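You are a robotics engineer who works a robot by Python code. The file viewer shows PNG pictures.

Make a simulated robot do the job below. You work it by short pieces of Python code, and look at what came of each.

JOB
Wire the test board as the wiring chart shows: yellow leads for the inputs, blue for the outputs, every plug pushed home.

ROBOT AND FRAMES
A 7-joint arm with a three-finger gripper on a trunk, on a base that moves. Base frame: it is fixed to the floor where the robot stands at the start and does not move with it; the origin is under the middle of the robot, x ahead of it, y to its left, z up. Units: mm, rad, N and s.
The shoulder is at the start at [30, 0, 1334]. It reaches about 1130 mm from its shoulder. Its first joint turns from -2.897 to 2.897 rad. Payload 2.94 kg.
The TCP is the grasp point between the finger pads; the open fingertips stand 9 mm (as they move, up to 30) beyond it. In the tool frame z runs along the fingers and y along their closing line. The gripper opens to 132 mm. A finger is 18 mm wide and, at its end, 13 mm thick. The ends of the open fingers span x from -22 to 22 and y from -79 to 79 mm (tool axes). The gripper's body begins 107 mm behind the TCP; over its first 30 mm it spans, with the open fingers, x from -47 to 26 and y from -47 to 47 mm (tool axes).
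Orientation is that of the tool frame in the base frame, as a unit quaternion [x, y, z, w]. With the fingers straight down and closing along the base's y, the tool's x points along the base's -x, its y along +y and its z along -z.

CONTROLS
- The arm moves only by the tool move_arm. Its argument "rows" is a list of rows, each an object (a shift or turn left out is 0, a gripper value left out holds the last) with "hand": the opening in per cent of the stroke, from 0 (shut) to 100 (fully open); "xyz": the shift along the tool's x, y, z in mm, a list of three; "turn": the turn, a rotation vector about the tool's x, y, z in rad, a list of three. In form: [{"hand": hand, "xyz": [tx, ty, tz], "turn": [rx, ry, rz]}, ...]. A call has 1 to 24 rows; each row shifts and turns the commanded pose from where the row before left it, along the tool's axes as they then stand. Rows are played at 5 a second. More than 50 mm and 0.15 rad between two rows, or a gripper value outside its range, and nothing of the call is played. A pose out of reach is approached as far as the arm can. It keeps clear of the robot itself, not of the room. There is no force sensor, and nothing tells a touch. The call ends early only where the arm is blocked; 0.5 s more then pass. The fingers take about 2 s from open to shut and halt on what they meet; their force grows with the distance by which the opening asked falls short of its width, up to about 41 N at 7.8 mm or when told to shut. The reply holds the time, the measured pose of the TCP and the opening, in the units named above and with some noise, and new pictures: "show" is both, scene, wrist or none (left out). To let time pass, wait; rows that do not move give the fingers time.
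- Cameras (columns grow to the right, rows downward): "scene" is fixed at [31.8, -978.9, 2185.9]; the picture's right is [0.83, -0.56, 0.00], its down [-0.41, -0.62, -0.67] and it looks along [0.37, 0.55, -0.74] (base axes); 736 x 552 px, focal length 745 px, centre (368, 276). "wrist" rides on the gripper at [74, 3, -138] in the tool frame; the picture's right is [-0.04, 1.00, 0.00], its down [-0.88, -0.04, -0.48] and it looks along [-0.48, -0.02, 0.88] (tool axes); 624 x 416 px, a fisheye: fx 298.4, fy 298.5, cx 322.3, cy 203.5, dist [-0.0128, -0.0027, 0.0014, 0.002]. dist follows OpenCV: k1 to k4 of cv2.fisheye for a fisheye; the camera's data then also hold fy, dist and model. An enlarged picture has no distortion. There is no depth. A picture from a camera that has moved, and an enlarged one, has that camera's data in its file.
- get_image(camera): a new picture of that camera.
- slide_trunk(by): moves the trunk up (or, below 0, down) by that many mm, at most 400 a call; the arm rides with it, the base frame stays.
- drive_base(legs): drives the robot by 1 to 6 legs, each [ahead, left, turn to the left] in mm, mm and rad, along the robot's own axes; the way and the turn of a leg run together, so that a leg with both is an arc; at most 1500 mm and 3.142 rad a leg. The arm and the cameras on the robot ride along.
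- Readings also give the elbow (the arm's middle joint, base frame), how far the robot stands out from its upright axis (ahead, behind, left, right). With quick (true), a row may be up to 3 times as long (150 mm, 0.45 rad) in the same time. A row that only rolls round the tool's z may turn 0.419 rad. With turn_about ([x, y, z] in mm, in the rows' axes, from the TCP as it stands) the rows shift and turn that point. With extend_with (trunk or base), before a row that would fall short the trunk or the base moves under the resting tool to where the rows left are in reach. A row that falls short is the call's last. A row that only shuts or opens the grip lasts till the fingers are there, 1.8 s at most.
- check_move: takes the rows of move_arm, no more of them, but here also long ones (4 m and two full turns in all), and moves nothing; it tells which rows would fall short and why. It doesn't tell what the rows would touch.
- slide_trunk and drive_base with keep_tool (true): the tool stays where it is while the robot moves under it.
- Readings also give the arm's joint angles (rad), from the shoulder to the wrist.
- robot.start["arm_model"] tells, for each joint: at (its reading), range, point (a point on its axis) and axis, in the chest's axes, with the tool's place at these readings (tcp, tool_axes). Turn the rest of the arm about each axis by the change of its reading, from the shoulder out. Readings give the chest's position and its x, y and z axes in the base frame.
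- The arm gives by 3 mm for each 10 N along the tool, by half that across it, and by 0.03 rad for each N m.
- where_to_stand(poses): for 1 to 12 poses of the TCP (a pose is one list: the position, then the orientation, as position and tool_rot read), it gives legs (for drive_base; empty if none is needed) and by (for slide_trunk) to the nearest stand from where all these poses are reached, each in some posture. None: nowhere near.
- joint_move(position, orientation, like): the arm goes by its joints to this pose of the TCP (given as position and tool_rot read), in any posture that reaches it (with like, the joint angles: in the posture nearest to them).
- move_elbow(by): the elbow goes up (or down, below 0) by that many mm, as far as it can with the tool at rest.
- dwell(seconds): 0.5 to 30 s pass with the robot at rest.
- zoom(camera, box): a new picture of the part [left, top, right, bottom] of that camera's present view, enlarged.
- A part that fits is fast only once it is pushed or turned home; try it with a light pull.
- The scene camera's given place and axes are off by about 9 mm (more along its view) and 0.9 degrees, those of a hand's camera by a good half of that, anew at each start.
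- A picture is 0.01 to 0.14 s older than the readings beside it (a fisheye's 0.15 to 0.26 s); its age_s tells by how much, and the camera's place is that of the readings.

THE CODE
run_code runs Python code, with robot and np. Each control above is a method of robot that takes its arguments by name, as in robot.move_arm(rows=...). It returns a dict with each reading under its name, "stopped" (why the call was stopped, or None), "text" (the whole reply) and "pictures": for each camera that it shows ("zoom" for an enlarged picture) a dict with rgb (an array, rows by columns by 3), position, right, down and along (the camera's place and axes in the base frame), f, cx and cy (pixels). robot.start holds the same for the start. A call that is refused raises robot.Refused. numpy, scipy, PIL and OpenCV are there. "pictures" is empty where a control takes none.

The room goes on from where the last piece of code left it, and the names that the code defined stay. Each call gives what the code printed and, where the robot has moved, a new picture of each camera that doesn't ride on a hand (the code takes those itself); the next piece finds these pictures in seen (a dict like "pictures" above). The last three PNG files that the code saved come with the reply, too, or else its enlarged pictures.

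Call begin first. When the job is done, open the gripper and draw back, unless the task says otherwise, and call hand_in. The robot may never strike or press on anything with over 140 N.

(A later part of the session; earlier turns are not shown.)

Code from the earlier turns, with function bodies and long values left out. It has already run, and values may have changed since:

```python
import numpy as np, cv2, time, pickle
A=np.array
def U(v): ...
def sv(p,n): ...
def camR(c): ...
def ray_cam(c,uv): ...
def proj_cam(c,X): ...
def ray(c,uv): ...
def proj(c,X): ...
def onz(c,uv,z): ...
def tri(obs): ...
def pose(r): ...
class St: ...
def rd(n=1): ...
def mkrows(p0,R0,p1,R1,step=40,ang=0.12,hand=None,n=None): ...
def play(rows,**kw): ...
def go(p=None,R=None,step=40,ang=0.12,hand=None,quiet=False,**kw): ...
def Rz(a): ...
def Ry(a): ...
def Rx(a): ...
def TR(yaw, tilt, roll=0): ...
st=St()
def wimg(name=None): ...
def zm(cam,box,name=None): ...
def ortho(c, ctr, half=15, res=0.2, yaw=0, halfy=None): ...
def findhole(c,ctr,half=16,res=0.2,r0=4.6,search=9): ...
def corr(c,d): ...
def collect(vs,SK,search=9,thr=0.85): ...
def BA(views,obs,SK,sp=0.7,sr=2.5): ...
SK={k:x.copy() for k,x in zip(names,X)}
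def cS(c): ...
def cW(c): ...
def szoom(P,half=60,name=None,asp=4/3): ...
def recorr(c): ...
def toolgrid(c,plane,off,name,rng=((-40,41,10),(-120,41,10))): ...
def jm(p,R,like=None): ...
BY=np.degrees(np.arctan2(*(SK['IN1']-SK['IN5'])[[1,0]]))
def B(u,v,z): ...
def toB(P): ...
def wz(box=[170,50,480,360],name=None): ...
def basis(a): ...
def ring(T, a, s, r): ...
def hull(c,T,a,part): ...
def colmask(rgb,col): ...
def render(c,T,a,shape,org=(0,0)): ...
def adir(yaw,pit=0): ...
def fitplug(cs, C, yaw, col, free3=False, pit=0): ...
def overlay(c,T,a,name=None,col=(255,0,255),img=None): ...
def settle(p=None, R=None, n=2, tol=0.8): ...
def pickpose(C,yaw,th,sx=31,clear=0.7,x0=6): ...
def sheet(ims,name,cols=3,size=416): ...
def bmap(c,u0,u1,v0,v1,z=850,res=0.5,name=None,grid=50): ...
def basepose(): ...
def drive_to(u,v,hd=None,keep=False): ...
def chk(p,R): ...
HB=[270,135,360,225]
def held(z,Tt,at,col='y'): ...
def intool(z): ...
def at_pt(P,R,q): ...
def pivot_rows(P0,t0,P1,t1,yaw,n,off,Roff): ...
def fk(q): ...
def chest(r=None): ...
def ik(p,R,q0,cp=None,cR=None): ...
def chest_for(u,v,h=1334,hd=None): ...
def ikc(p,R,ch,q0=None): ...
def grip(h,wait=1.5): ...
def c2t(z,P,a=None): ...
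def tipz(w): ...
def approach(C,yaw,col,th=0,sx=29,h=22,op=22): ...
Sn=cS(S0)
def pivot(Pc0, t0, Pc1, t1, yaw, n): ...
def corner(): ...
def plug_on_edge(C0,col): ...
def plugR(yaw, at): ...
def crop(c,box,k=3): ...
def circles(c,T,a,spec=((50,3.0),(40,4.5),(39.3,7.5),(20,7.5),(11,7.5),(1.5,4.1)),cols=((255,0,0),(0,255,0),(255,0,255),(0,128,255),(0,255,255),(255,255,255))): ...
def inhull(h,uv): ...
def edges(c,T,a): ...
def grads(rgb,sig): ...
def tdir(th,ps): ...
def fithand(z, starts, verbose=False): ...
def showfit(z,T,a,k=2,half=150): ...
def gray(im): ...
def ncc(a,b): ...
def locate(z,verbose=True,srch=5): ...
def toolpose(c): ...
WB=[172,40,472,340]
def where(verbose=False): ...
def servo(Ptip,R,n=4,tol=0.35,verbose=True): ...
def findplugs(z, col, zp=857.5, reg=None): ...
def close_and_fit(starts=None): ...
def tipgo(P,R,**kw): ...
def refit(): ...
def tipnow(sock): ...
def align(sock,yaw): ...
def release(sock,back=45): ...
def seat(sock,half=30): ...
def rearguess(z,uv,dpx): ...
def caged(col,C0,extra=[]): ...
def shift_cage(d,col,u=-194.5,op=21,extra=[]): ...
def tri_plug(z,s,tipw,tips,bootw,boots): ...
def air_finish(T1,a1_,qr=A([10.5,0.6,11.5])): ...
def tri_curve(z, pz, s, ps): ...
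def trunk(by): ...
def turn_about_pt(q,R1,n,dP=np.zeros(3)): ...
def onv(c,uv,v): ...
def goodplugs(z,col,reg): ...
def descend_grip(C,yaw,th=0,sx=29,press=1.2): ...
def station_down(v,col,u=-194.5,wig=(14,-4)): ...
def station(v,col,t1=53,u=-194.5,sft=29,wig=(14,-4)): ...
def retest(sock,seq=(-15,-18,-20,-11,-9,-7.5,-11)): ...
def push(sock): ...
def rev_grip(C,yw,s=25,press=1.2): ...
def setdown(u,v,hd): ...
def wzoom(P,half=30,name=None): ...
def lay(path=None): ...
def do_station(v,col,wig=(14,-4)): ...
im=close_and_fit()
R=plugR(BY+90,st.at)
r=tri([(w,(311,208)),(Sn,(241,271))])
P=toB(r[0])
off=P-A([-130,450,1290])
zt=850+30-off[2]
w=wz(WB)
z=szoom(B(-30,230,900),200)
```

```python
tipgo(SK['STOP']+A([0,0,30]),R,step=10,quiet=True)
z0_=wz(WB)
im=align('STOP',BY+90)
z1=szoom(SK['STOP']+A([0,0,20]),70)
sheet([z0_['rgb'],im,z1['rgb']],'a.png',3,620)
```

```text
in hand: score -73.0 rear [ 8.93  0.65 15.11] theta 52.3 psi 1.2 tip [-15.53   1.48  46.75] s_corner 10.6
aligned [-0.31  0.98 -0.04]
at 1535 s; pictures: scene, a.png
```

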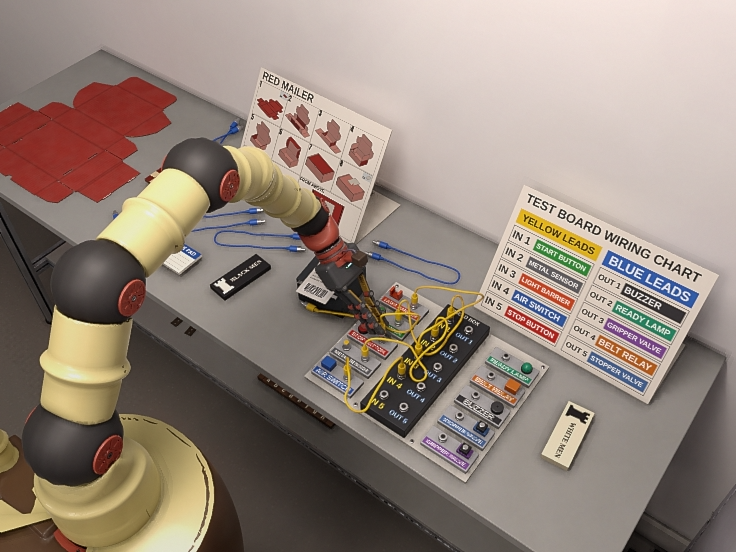

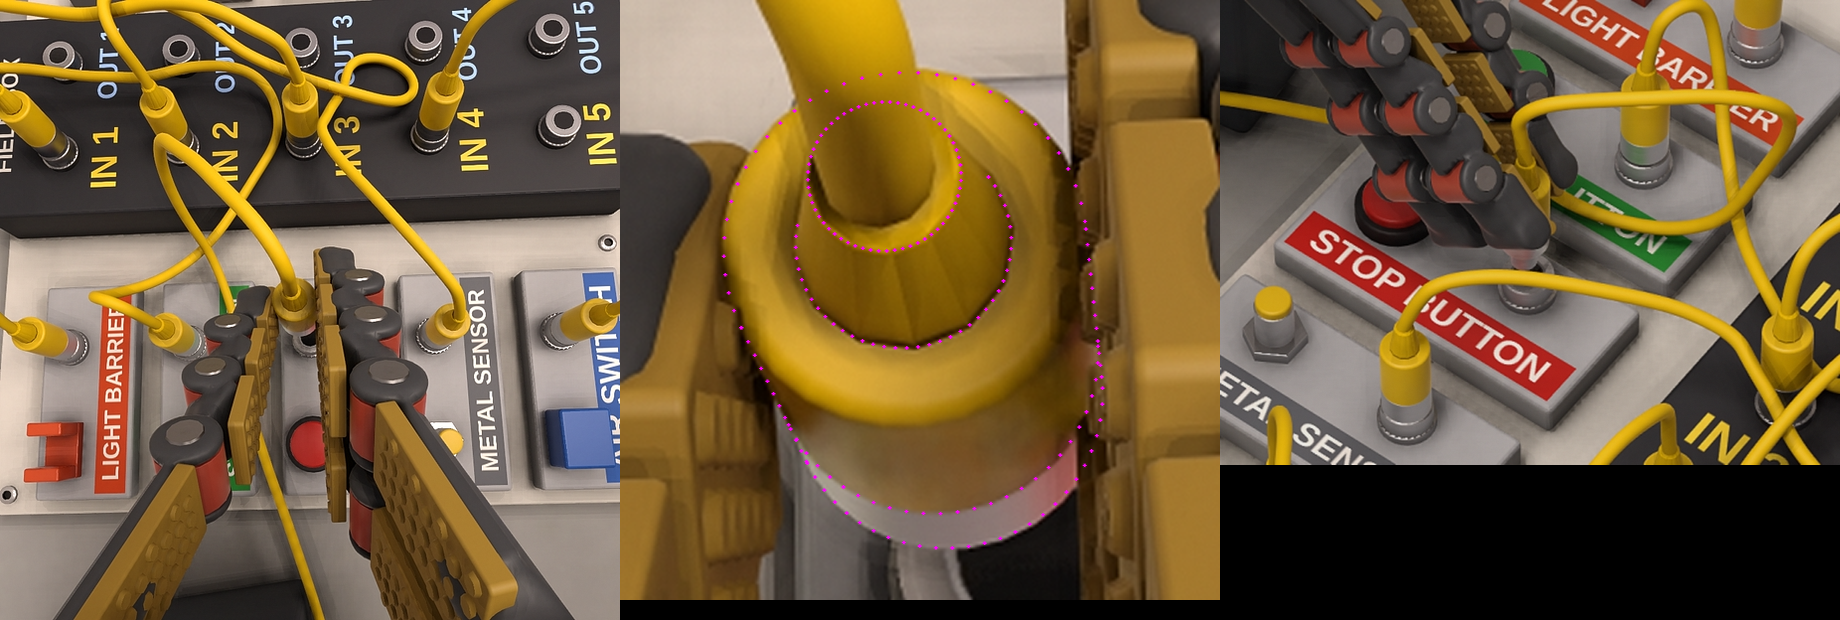

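```python
ok=push('STOP'); print(ok)
z2=szoom(SK['STOP']+A([0,0,20]),70)
if ok:
    release('STOP',70); go(st.p+A([0,0,70]),quiet=True)
    go(B(-110,260,1060),TR(BY+90,0),quiet=True)
s1=seat('STOP'); z=szoom(B(-20,230,880),130); w=wimg()
sheet([z2['rgb'],s1,z['rgb'],w['rgb']],'a.png',2,700)
```

```text
[(0, [-0.5, 0.7, 0.0]), (-3, [0.1, 0.6, -3.2]), (-6, [0.1, 0.6, -5.6]), (-9, [0.1, 0.6, -6.5]), (-12, [0.1, 0.6, -7.7]), (-15, [0.1, 0.5, -11.4]), (-18, [0.1, 0.5, -12.2])]
in hand: score -74.4 rear [ 9.42  0.83 13.59] theta 53.6 psi 0.9 tip [-14.34   1.46  45.76] s_corner 9.5
home -12.2, under pull -12.2, pushed again -12.2, rest -12.2, slip -1.5
True
at 1552 s; pictures: scene, a.png
```

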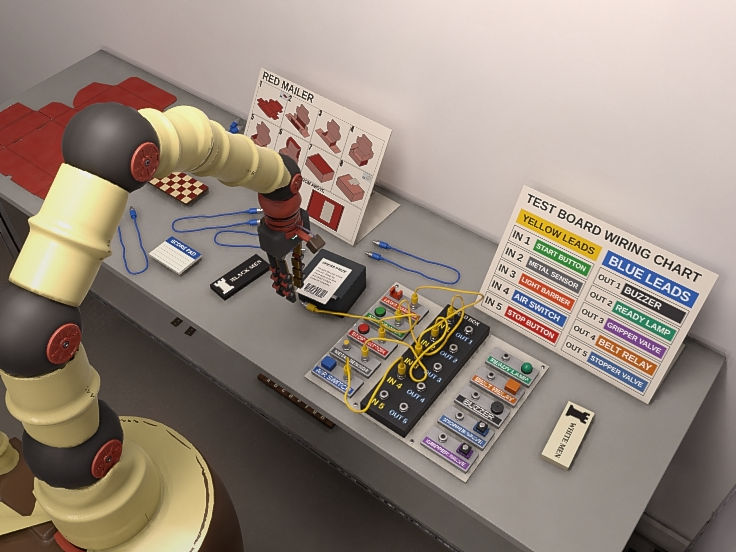

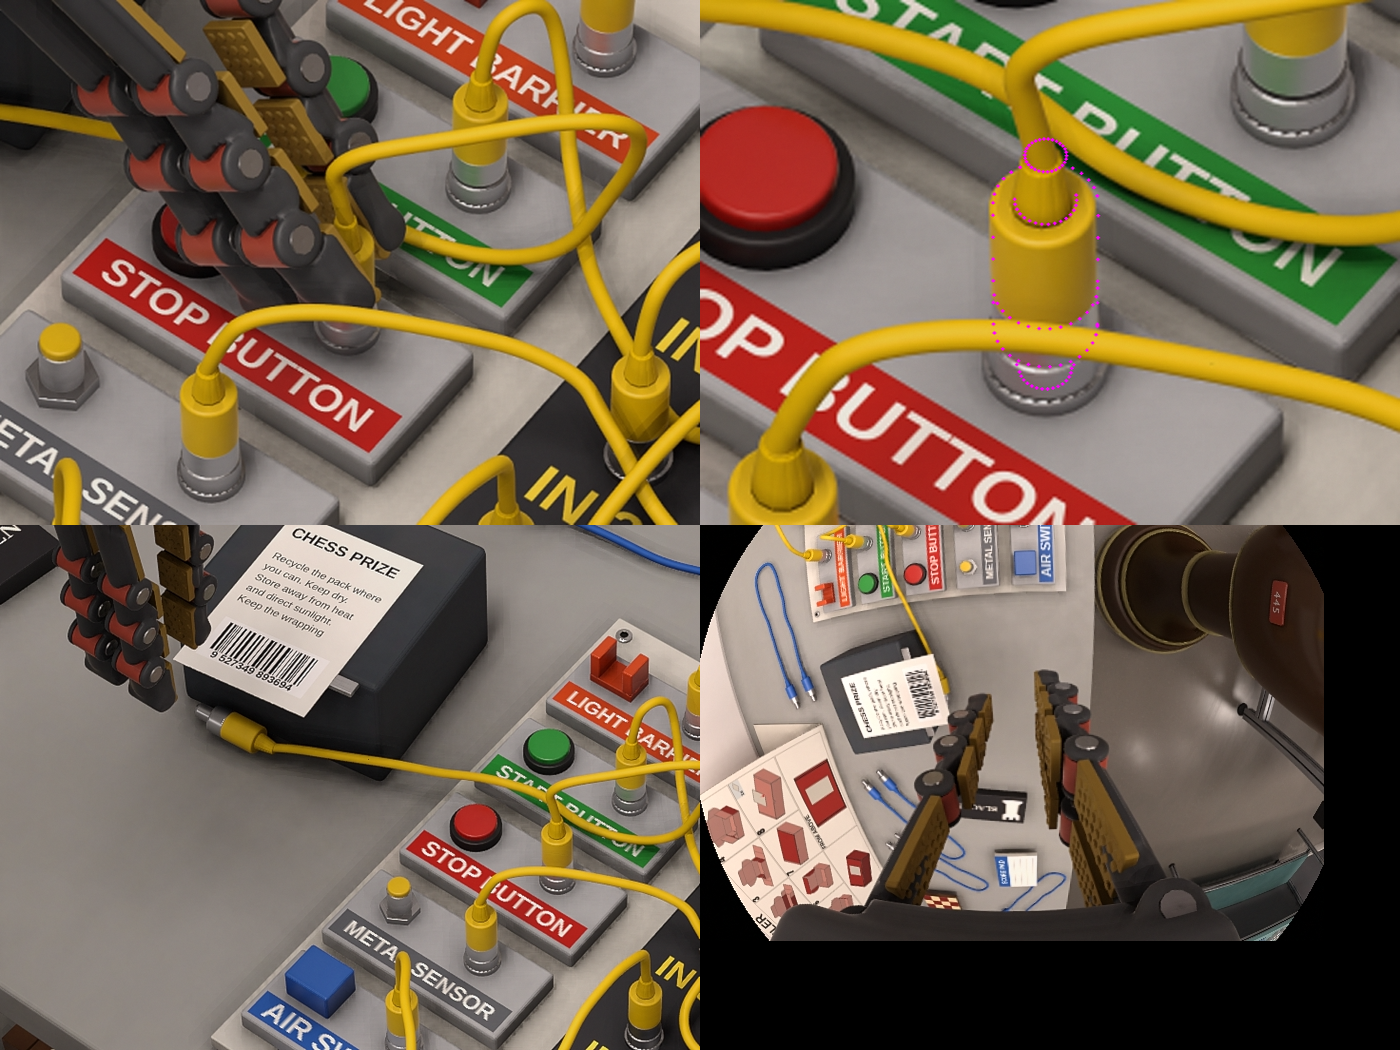

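```python
go(B(-45,245,1000),TR(BY+90,0),quiet=True); rd(1)
zw=wzoom(B(0,235,865),75); zs=szoom(B(0,240,870),75)
sheet([zw['rgb'],zs['rgb']],'a.png',2,736); print(zw['rgb'].shape,zs['rgb'].shape)
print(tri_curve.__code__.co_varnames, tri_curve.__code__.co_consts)
```

```text
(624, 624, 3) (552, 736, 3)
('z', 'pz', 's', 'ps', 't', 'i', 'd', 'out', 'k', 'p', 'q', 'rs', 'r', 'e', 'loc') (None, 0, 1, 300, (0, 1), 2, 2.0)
at 1555 s; pictures: scene, a.png
```

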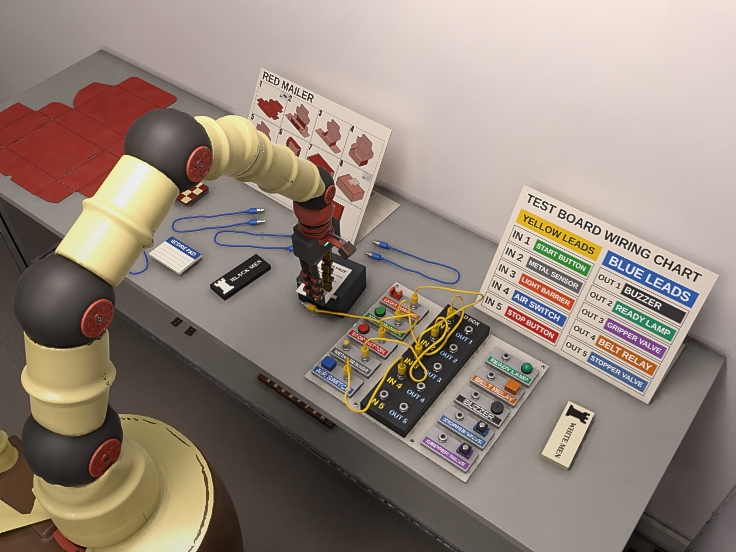

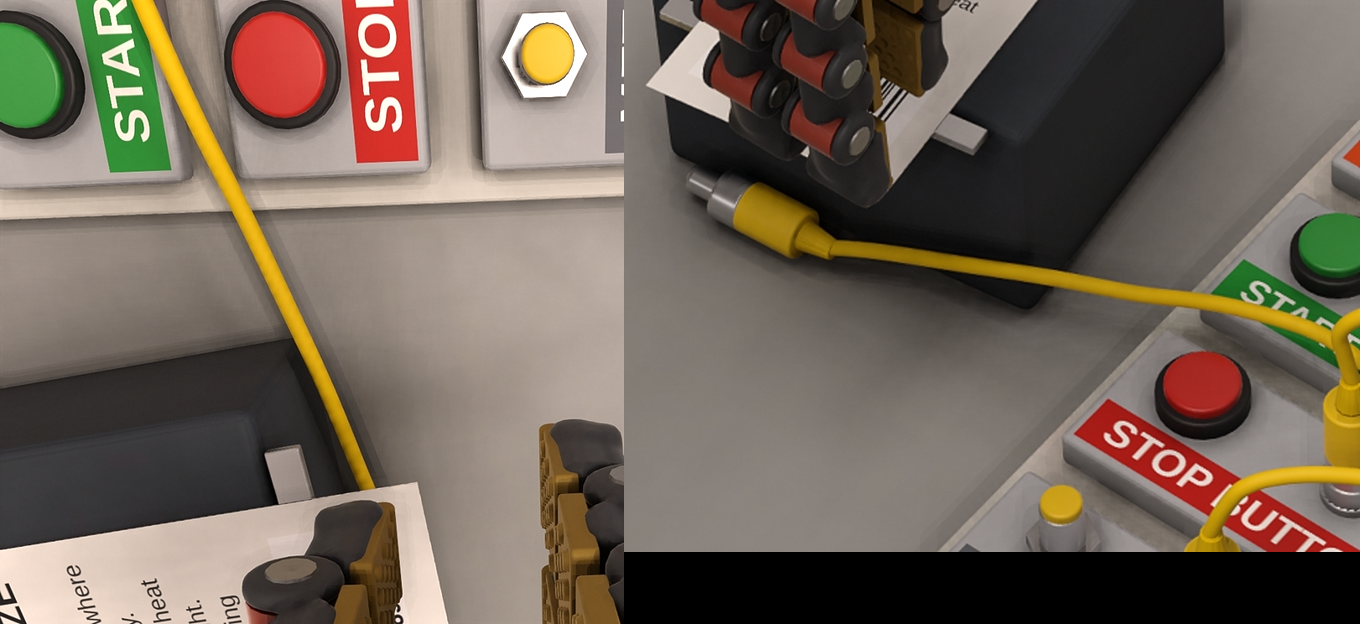

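```python
pz=[(190,112),(228,185),(262,255),(300,335),(335,410),(362,478)]
ps=[(x-624,y) for x,y in [(835,247),(930,260),(1030,274),(1130,291),(1210,303),(1280,318),(1335,338)]]
try:
    out=tri_curve(zw,pz,zs,ps); print(out)
except Exception as e: print(e)
print('box corner bottom',toB(onz(zs,(1030-624,308),850)),toB(onz(zw,(295,338),850)), 'left',toB(onz(zs,(675-624,152),850)),'back',toB(onz(zs,(1224-624,55),850)),toB(onz(zw,(0,388),850)))
print('label corner',toB(tri([(zw,(417,483)),(zs,(890-624,190))])[0]),'tab',toB(tri([(zw,(300,445)),(zs,(975-624,147))])[0]))
print('top corner',toB(tri([(zw,(250,412)),(zs,(1020-624,140))])[0]))
g=goodplugs(zs,'y',(-80,20,280,360))
```

```text
(190, 112) [[17.0, 177.0, 888.0]]
(228, 185) [[12.0, 192.0, 886.0]]
(262, 255) [[7.0, 208.0, 883.0]]
(300, 335) [[1.0, 228.0, 880.0]]
(335, 410) [[-5.0, 249.0, 874.0]]
(362, 478) [[-9.0, 272.0, 866.0]]
None
box corner bottom [  9.78 236.15 850.  ] [  8.25 235.18 850.  ] left [ -6.15 351.57 850.  ] back [115.17 249.51 850.  ] [ 94.66 246.16 850.  ]
label corner [-29.82 248.89 930.18] tab [ -5.8  239.31 931.35]
top corner [  4.28 232.36 929.44]
plug [-12.59 307.25 857.5 ] yaw(B) 94.3 -374
at 1555 s; pictures: none, as the robot has not moved
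```

```python
R=TR(BY+100,0); grip(18,0.6)
p=B(6.5,209,877.5+tipz(24))
go(p+A([0,0,70]),R,quiet=True); settle(p+A([0,0,30]),R,n=2)
za=wz(WB)
go(st.p-A([0,0,30]),step=6,quiet=True); print(rd(1)[0]-p)
zb=wz(HB); zs=szoom(B(0,210,890),75)
sheet([za['rgb'],zb['rgb'],zs['rgb']],'a.png',3,620)
```

```text
[-0.32  0.83  2.28]
at 1566 s; pictures: scene, a.png
```

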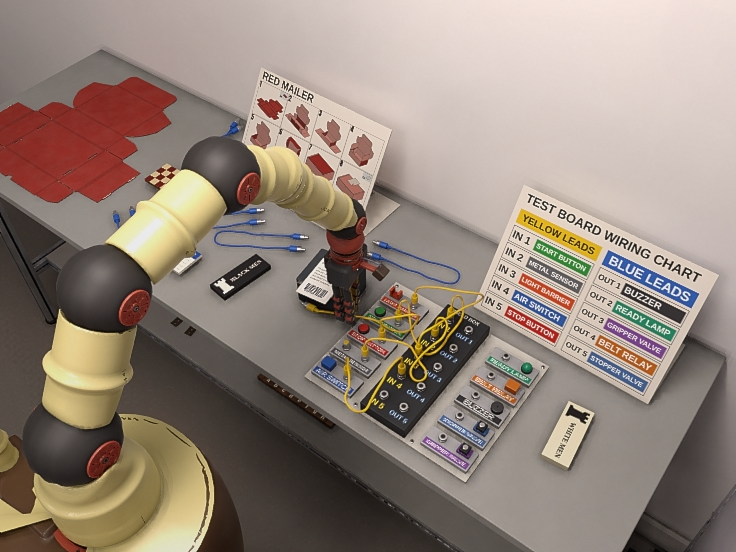

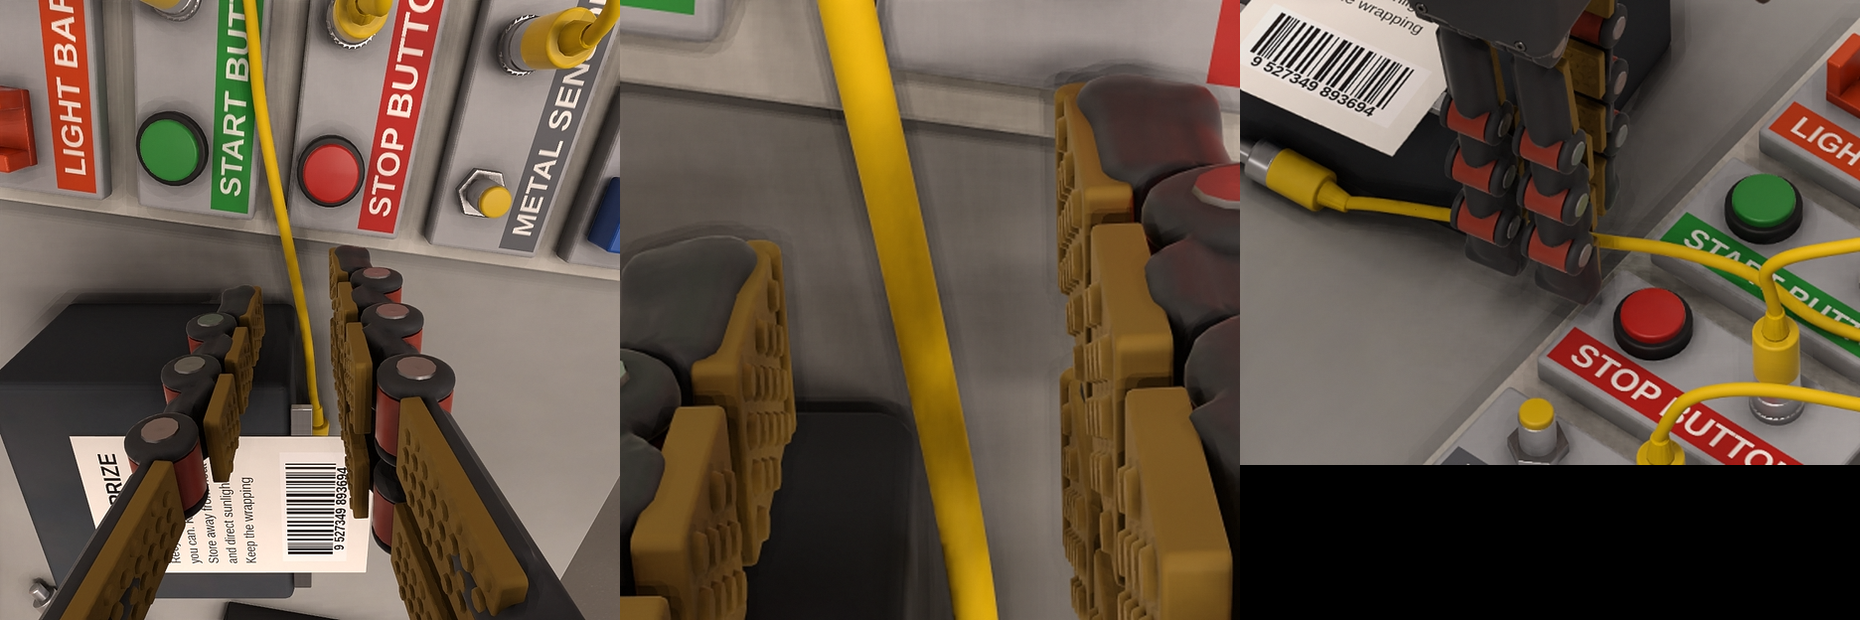

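```python
go(st.p-A([0,0,2.5]),quiet=True); print(grip(0,2.0))
go(st.p+A([0,0,16]),step=8,quiet=True)
go(B(-60,208,930),TR(BY+110,0),step=10,quiet=True)
go(B(-95,240,915),TR(BY+115,0),step=10,quiet=True); print(rd(1)[2])
w=wimg(); zs=szoom(B(-50,230,890),150)
sheet([w['rgb'],zs['rgb']],'a.png',2,736)
```

```text
3.3
3.3
at 1575 s; pictures: scene, a.png
```

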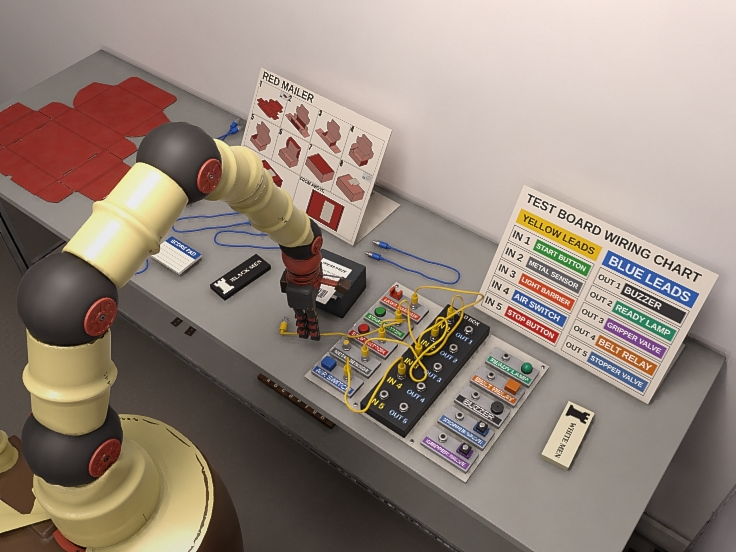

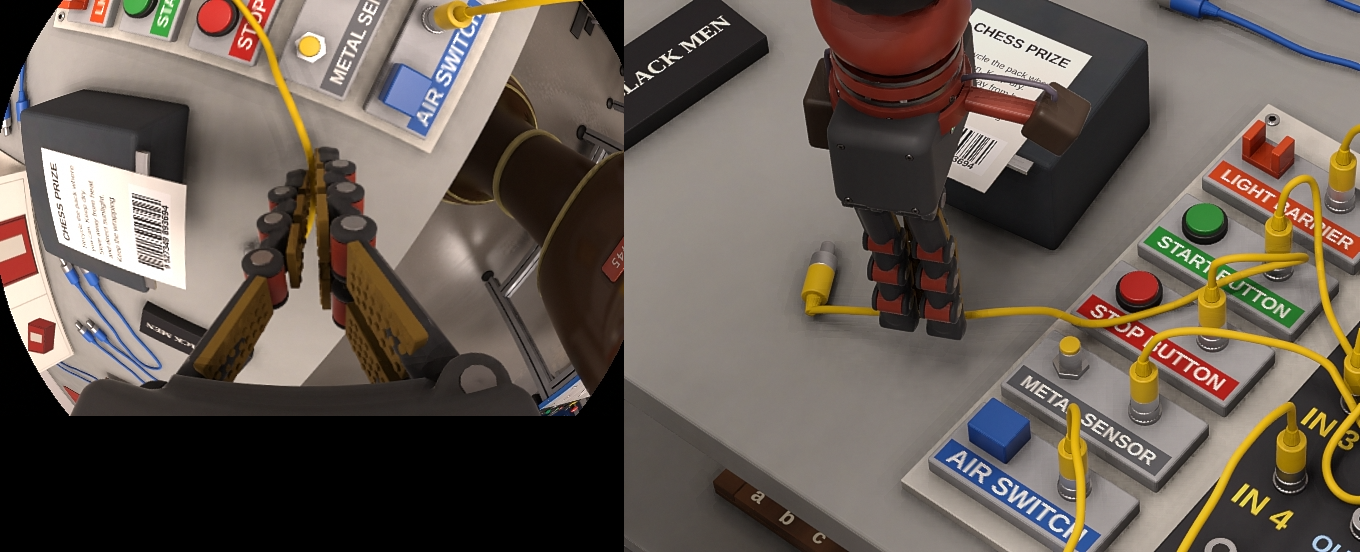

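```python
go(B(-110,248,882),TR(BY+115,0),step=8,quiet=True)
grip(14,1.5); go(st.p+A([0,0,70]),step=12,quiet=True)
go(B(-110,320,980),TR(BY+90,0),quiet=True); rd(1)
w=wimg(); zs=szoom(B(-50,230,890),150); zw=wzoom(B(-90,310,857),70)
g=goodplugs(zw,'y',(-190,0,260,380))
sheet([w['rgb'],zs['rgb'],zw['rgb']],'a.png',3,624)
```

```text
plug [-108.68  314.3   857.5 ] yaw(B) 30.4 -400
at 1583 s; pictures: scene, a.png
```

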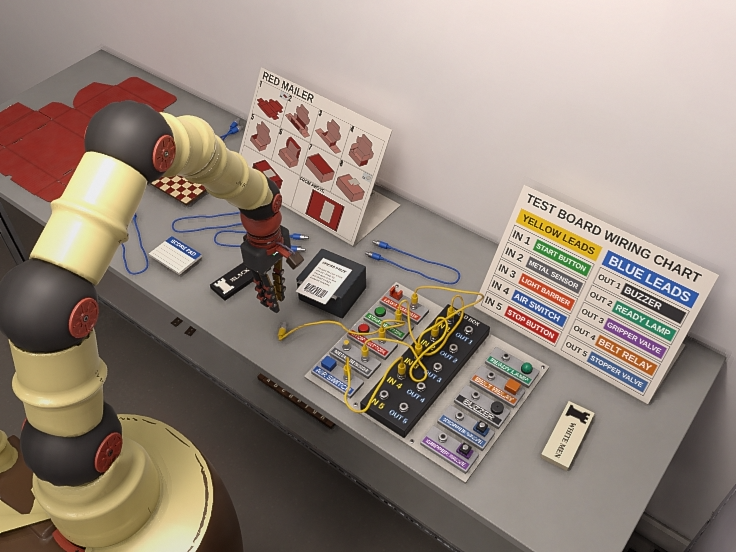

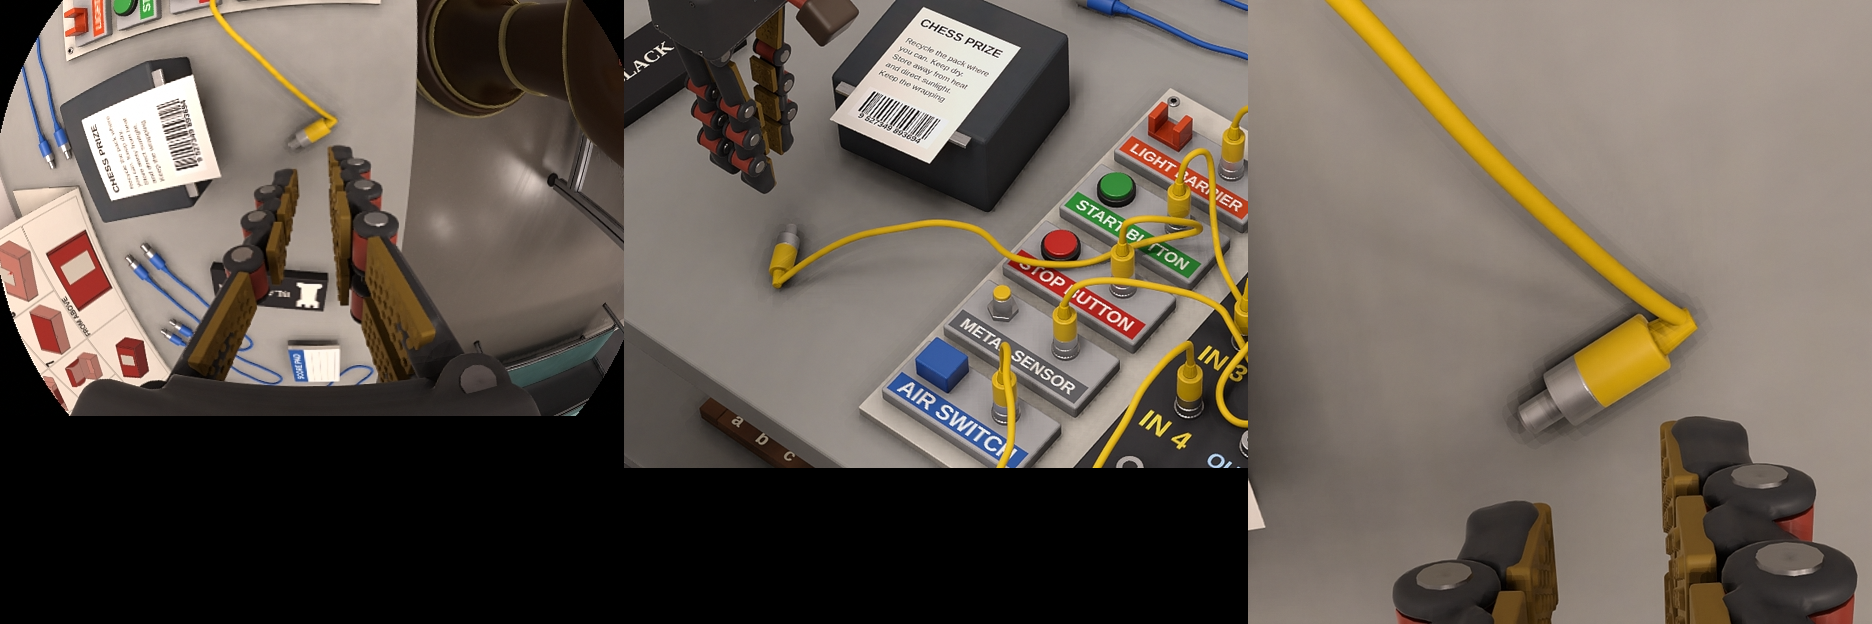

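```python
C,yw=g[0][0],g[0][1]
C,yw,z,im=approach(C,yw,'y',0,33)
ok=descend_grip(C,yw,0,33); print(ok)
if ok:
    go(st.p+A([0,0,8]),step=10,quiet=True)
    go(B(-190,300,895),TR(BY+95,0),step=10,quiet=True)
print(rd(1)[2]); w=wimg(); z=szoom(B(-90,200,880),150)
sheet([im,w['rgb'],z['rgb']],'a.png',3,624)
```

```text
refit [-76.79 272.92 857.5 ] 173.7 shift [ 43.33 -29.19   0.  ] 0 q [-0.26, 0.391, 0.791, 1.484, 0.005, 0.469, -0.283]
go [470.54 -40.65 875.2 ] err [ 2.16 -0.15  7.5 ] rot err mrad [-10.   1.  -1.] open 19.8 q [-0.185, 0.473, 0.771, 1.414, -0.009, 0.478, -2.843]
grip err [0.23 1.13 4.3 ] [ 1.33 -0.47  1.1 ] opening 0.0 lifted 0.0
False
0.0
at 1606 s; pictures: scene, a.png
```

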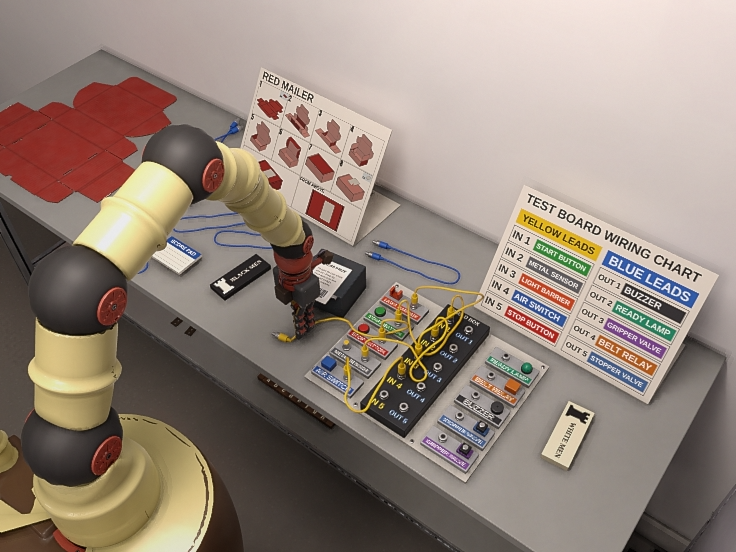

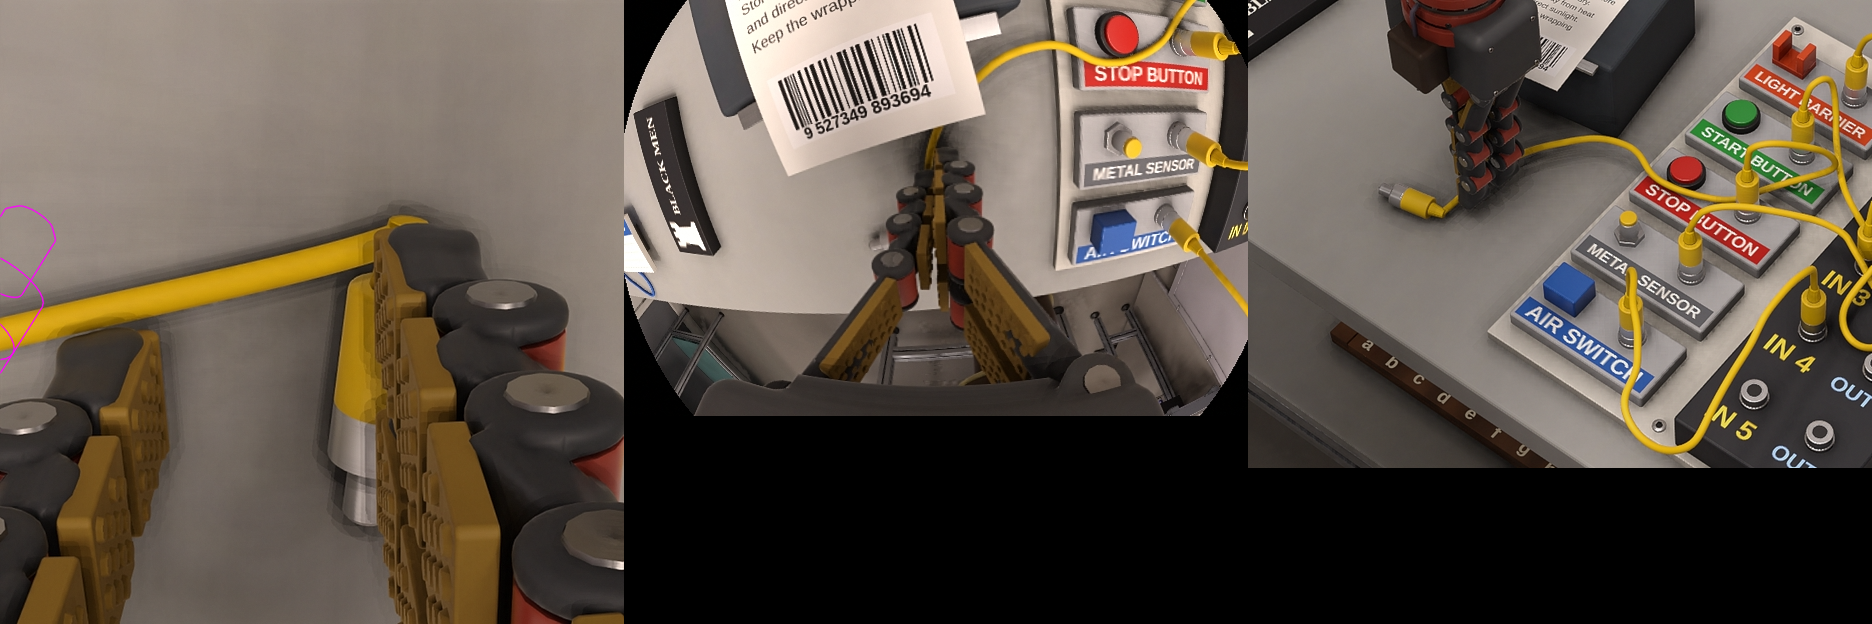

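```python
grip(12,0.8); go(st.p+A([0,0,20]),step=8,quiet=True)
go(B(-120,290,960),step=15,quiet=True)
go(B(-130,310,970),TR(BY+90,0),quiet=True); grip(22,2.0)
def pick(C,yw,col,sx=33):
    for k in range(3):
        C1,yw1,z,im=approach(C,yw,col,0,sx)
        f=fitplug([z],C1,yw1,col)
        if f[3]>-280 or np.linalg.norm(C1-C)>14 or abs(yw1-yw)>25:
            print('fit not trusted',f[3]); return False,im
        moved=np.linalg.norm(C1-C)>4.5 or abs(yw1-yw)>8
        C,yw=C1,yw1
        if not moved: break
    else:
        print('plug keeps moving'); return False,im
    return descend_grip(C,yw,0,sx),im
zw=wzoom(B(-120,305,857),70); g=goodplugs(zw,'y',(-190,0,260,380))
robot.dwell(seconds=4); rd(1)
zw=wzoom(B(-120,305,857),70); g=goodplugs(zw,'y',(-190,0,260,380))
zs=szoom(B(-50,230,890),150)
sheet([zs['rgb'],zw['rgb']],'a.png',2,700)
```

```text
at 1621 s; pictures: scene, a.png
```

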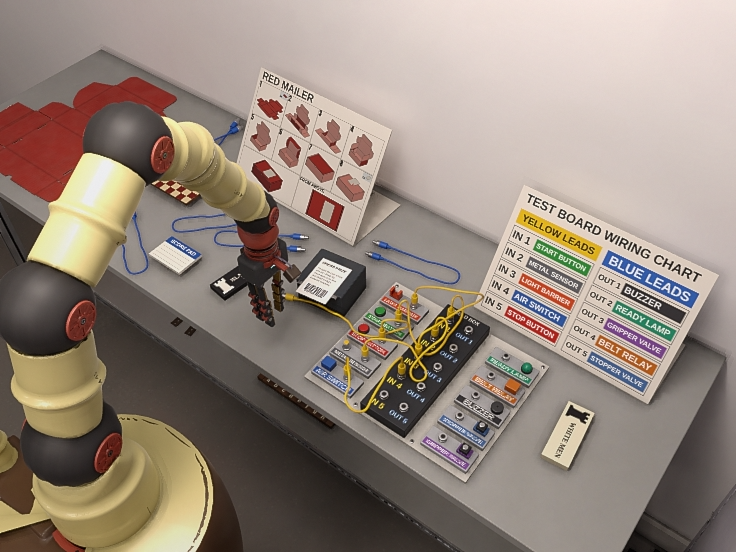

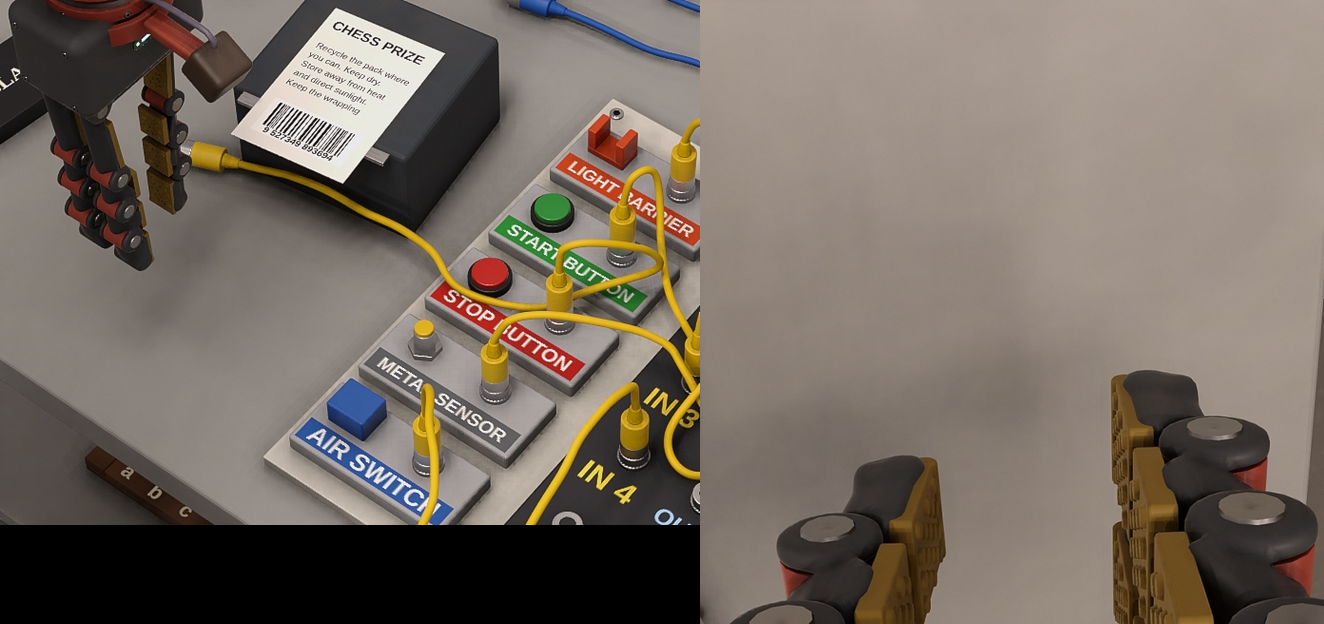

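```python
go(B(-75,385,1000),TR(BY+110,0),quiet=True); rd(1)
zw=wzoom(B(-30,350,880),75); g=goodplugs(zw,'y',(-190,20,300,420))
zs=szoom(B(-20,345,890),75)
sheet([zw['rgb'],zs['rgb']],'a.png',2,736)
```

```text
plug [-19.1  368.49 857.5 ] yaw(B) 110.3 -480
at 1623 s; pictures: scene, a.png
```

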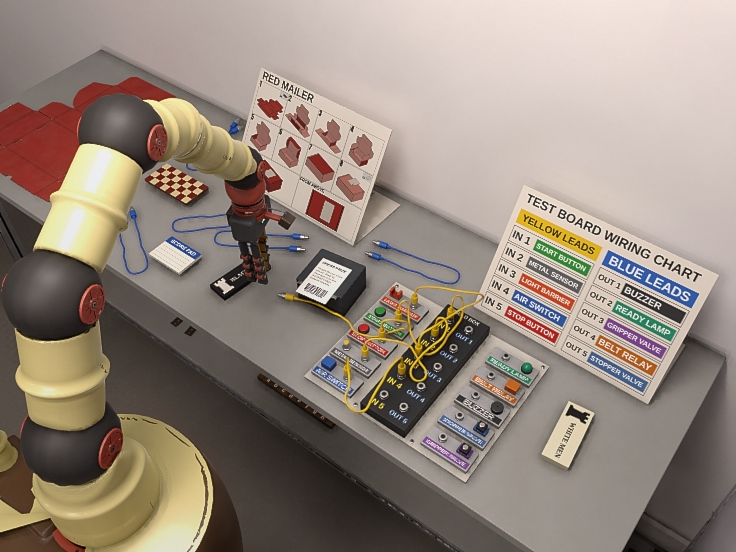

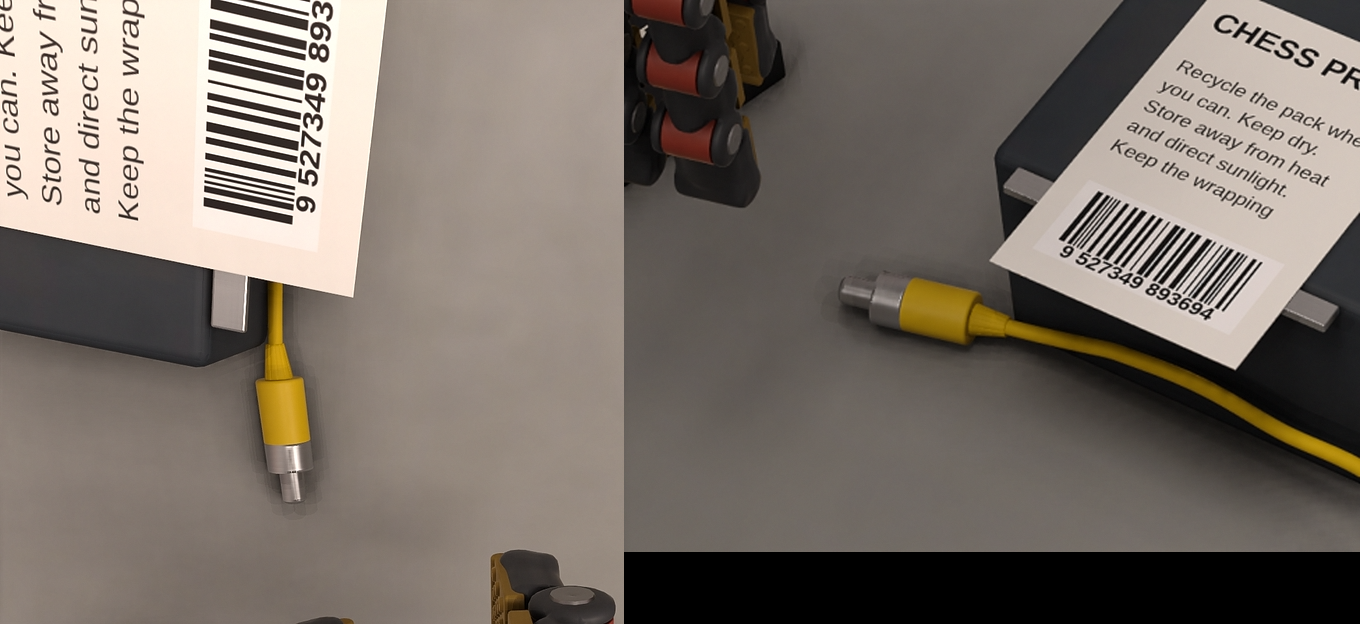

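```python
ok,im=pick(g[0][0],g[0][1],'y',30); print(ok)
if ok:
    go(B(-70,375,893),TR(BY+115,0),step=10,quiet=True)
    go(B(-190,330,895),TR(BY+100,0),step=10,quiet=True)
print(rd(1)[2]); w=wimg(); z=szoom(B(-90,220,880),170)
sheet([im,w['rgb'],z['rgb']],'a.png',3,624)
```

```text
refit [-21.19 372.65 857.5 ] 110.0 shift [-3.3   3.29  0.  ] -54 q [-0.321, 0.604, 0.653, 1.246, -0.002, 0.627, -1.609]
fit not trusted -55.4820173816568
False
28.9
at 1629 s; pictures: scene, a.png
```

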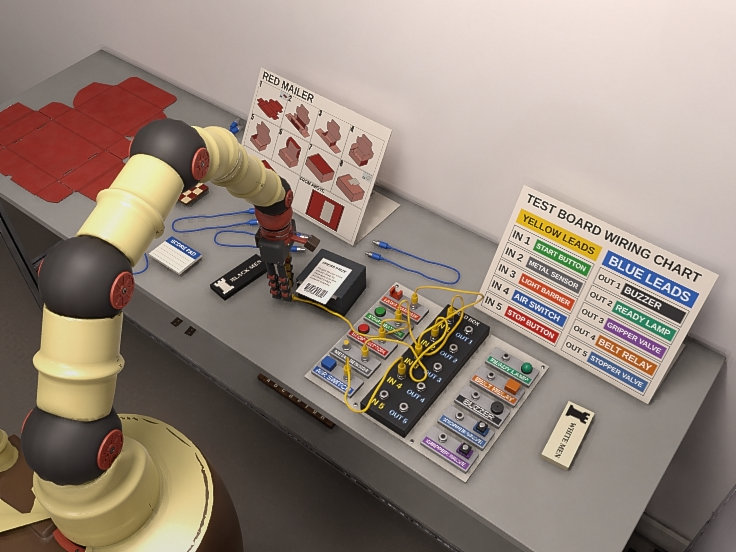

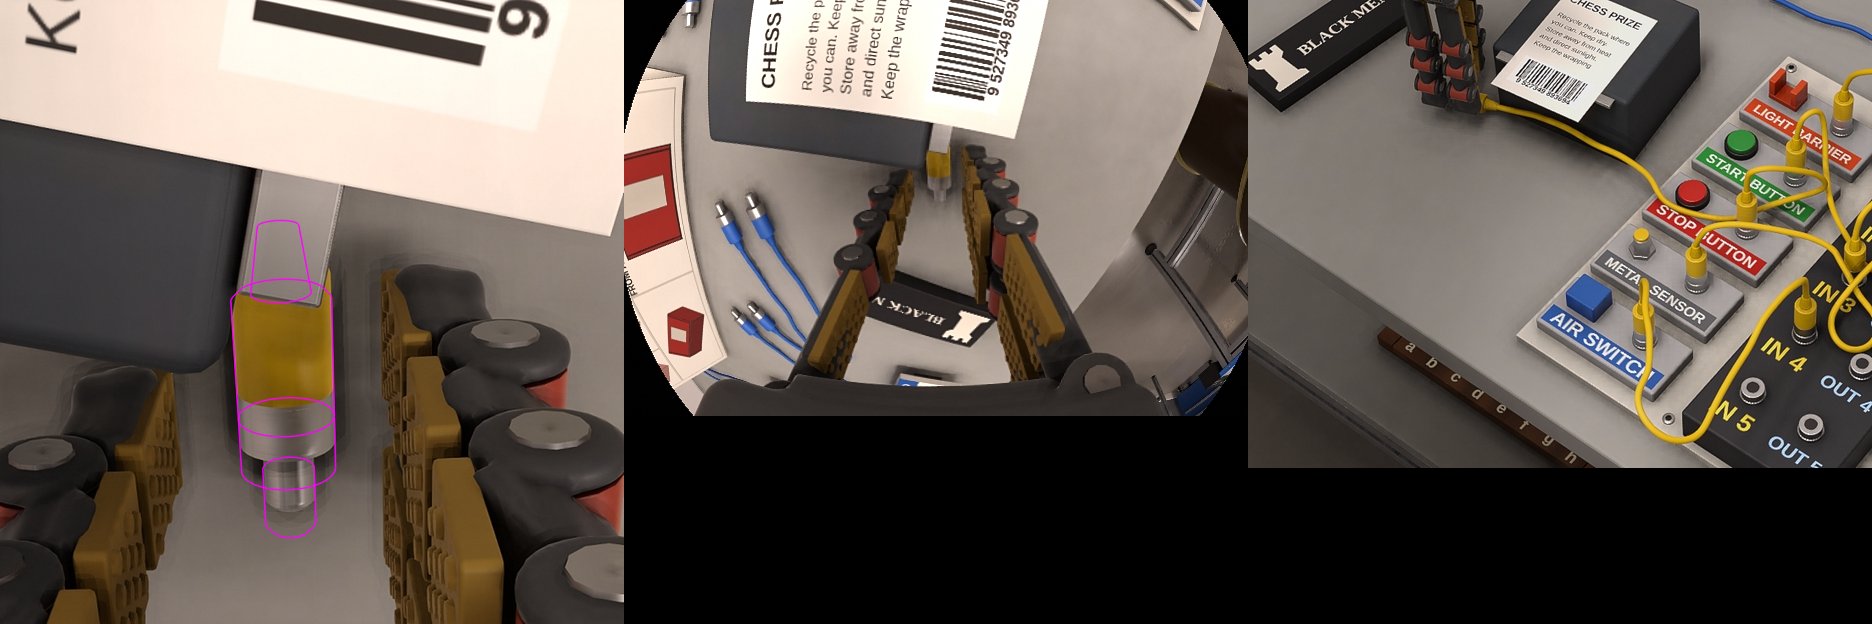

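```python
ok=descend_grip(B(-19.4,368.6,857.5),BY+110,0,30); print(ok)
if ok:
    go(B(-70,378,893),TR(BY+115,0),step=10,quiet=True)
    go(B(-190,330,895),TR(BY+100,0),step=10,quiet=True)
print(rd(1)[2]); w=wimg(); z=szoom(B(-90,220,880),170)
sheet([w['rgb'],z['rgb']],'a.png',2,700)
```

```text
grip err [-0.19 -1.23  0.7 ] [ 0.51 -2.23  0.9 ] opening 14.4 lifted 14.4
True
14.4
at 1645 s; pictures: scene, a.png
```

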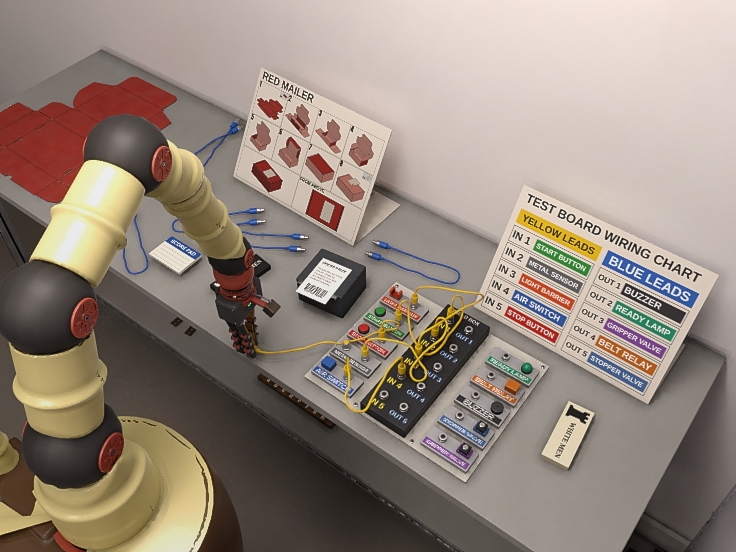

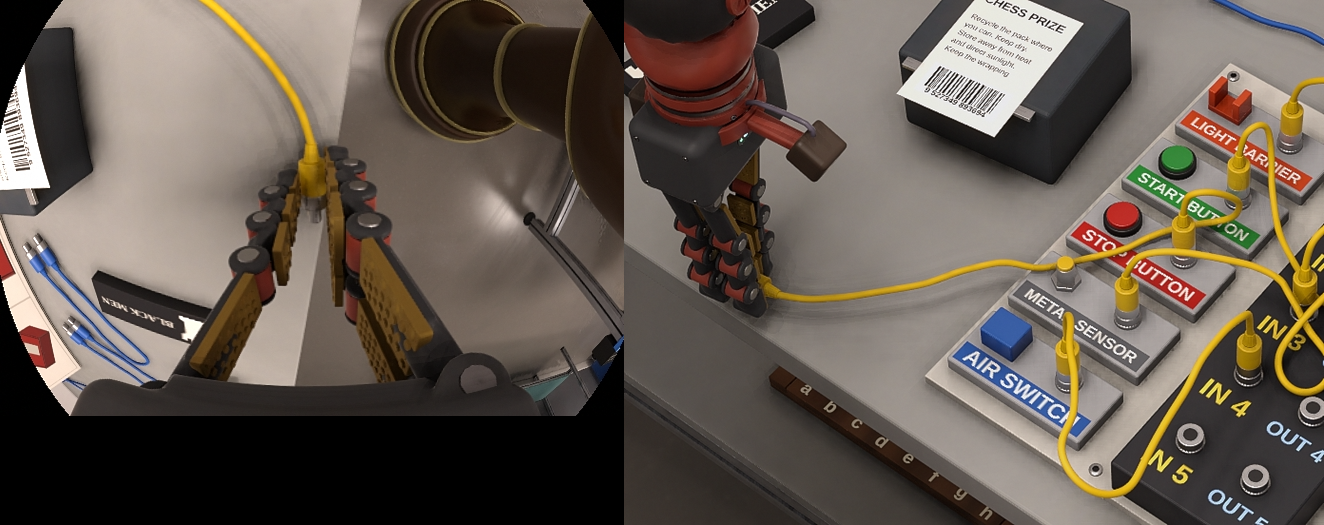

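```python
go(B(-190,300,895),TR(BY+95,0),step=10,quiet=True)
d,ims=do_station(298,'y',wig=(4,0))
z=szoom(B(-90,220,880),170)
sheet(ims+[z['rgb']],'a.png',3,560)
```

```text
corner [-194.59  297.01  852.37]
open 16.6
plug [-194.01  300.64  857.5 ] 95.0 -394 tool [ 7.55 -0.2  22.12] [-1.    0.09  0.  ] s_foot 31.4
corner [-194.85  301.    851.64] [0.236, 0.304, 1.349, 1.194, 1.138, 1.021, -2.806]
in hand: score -38.2 rear [ 7.24 -1.78 17.37] theta 59.2 psi 15.3 tip [-12.51   8.78  50.52] s_corner 13.7
shift forward by 6.0
at 1662 s; pictures: scene, a.png
```

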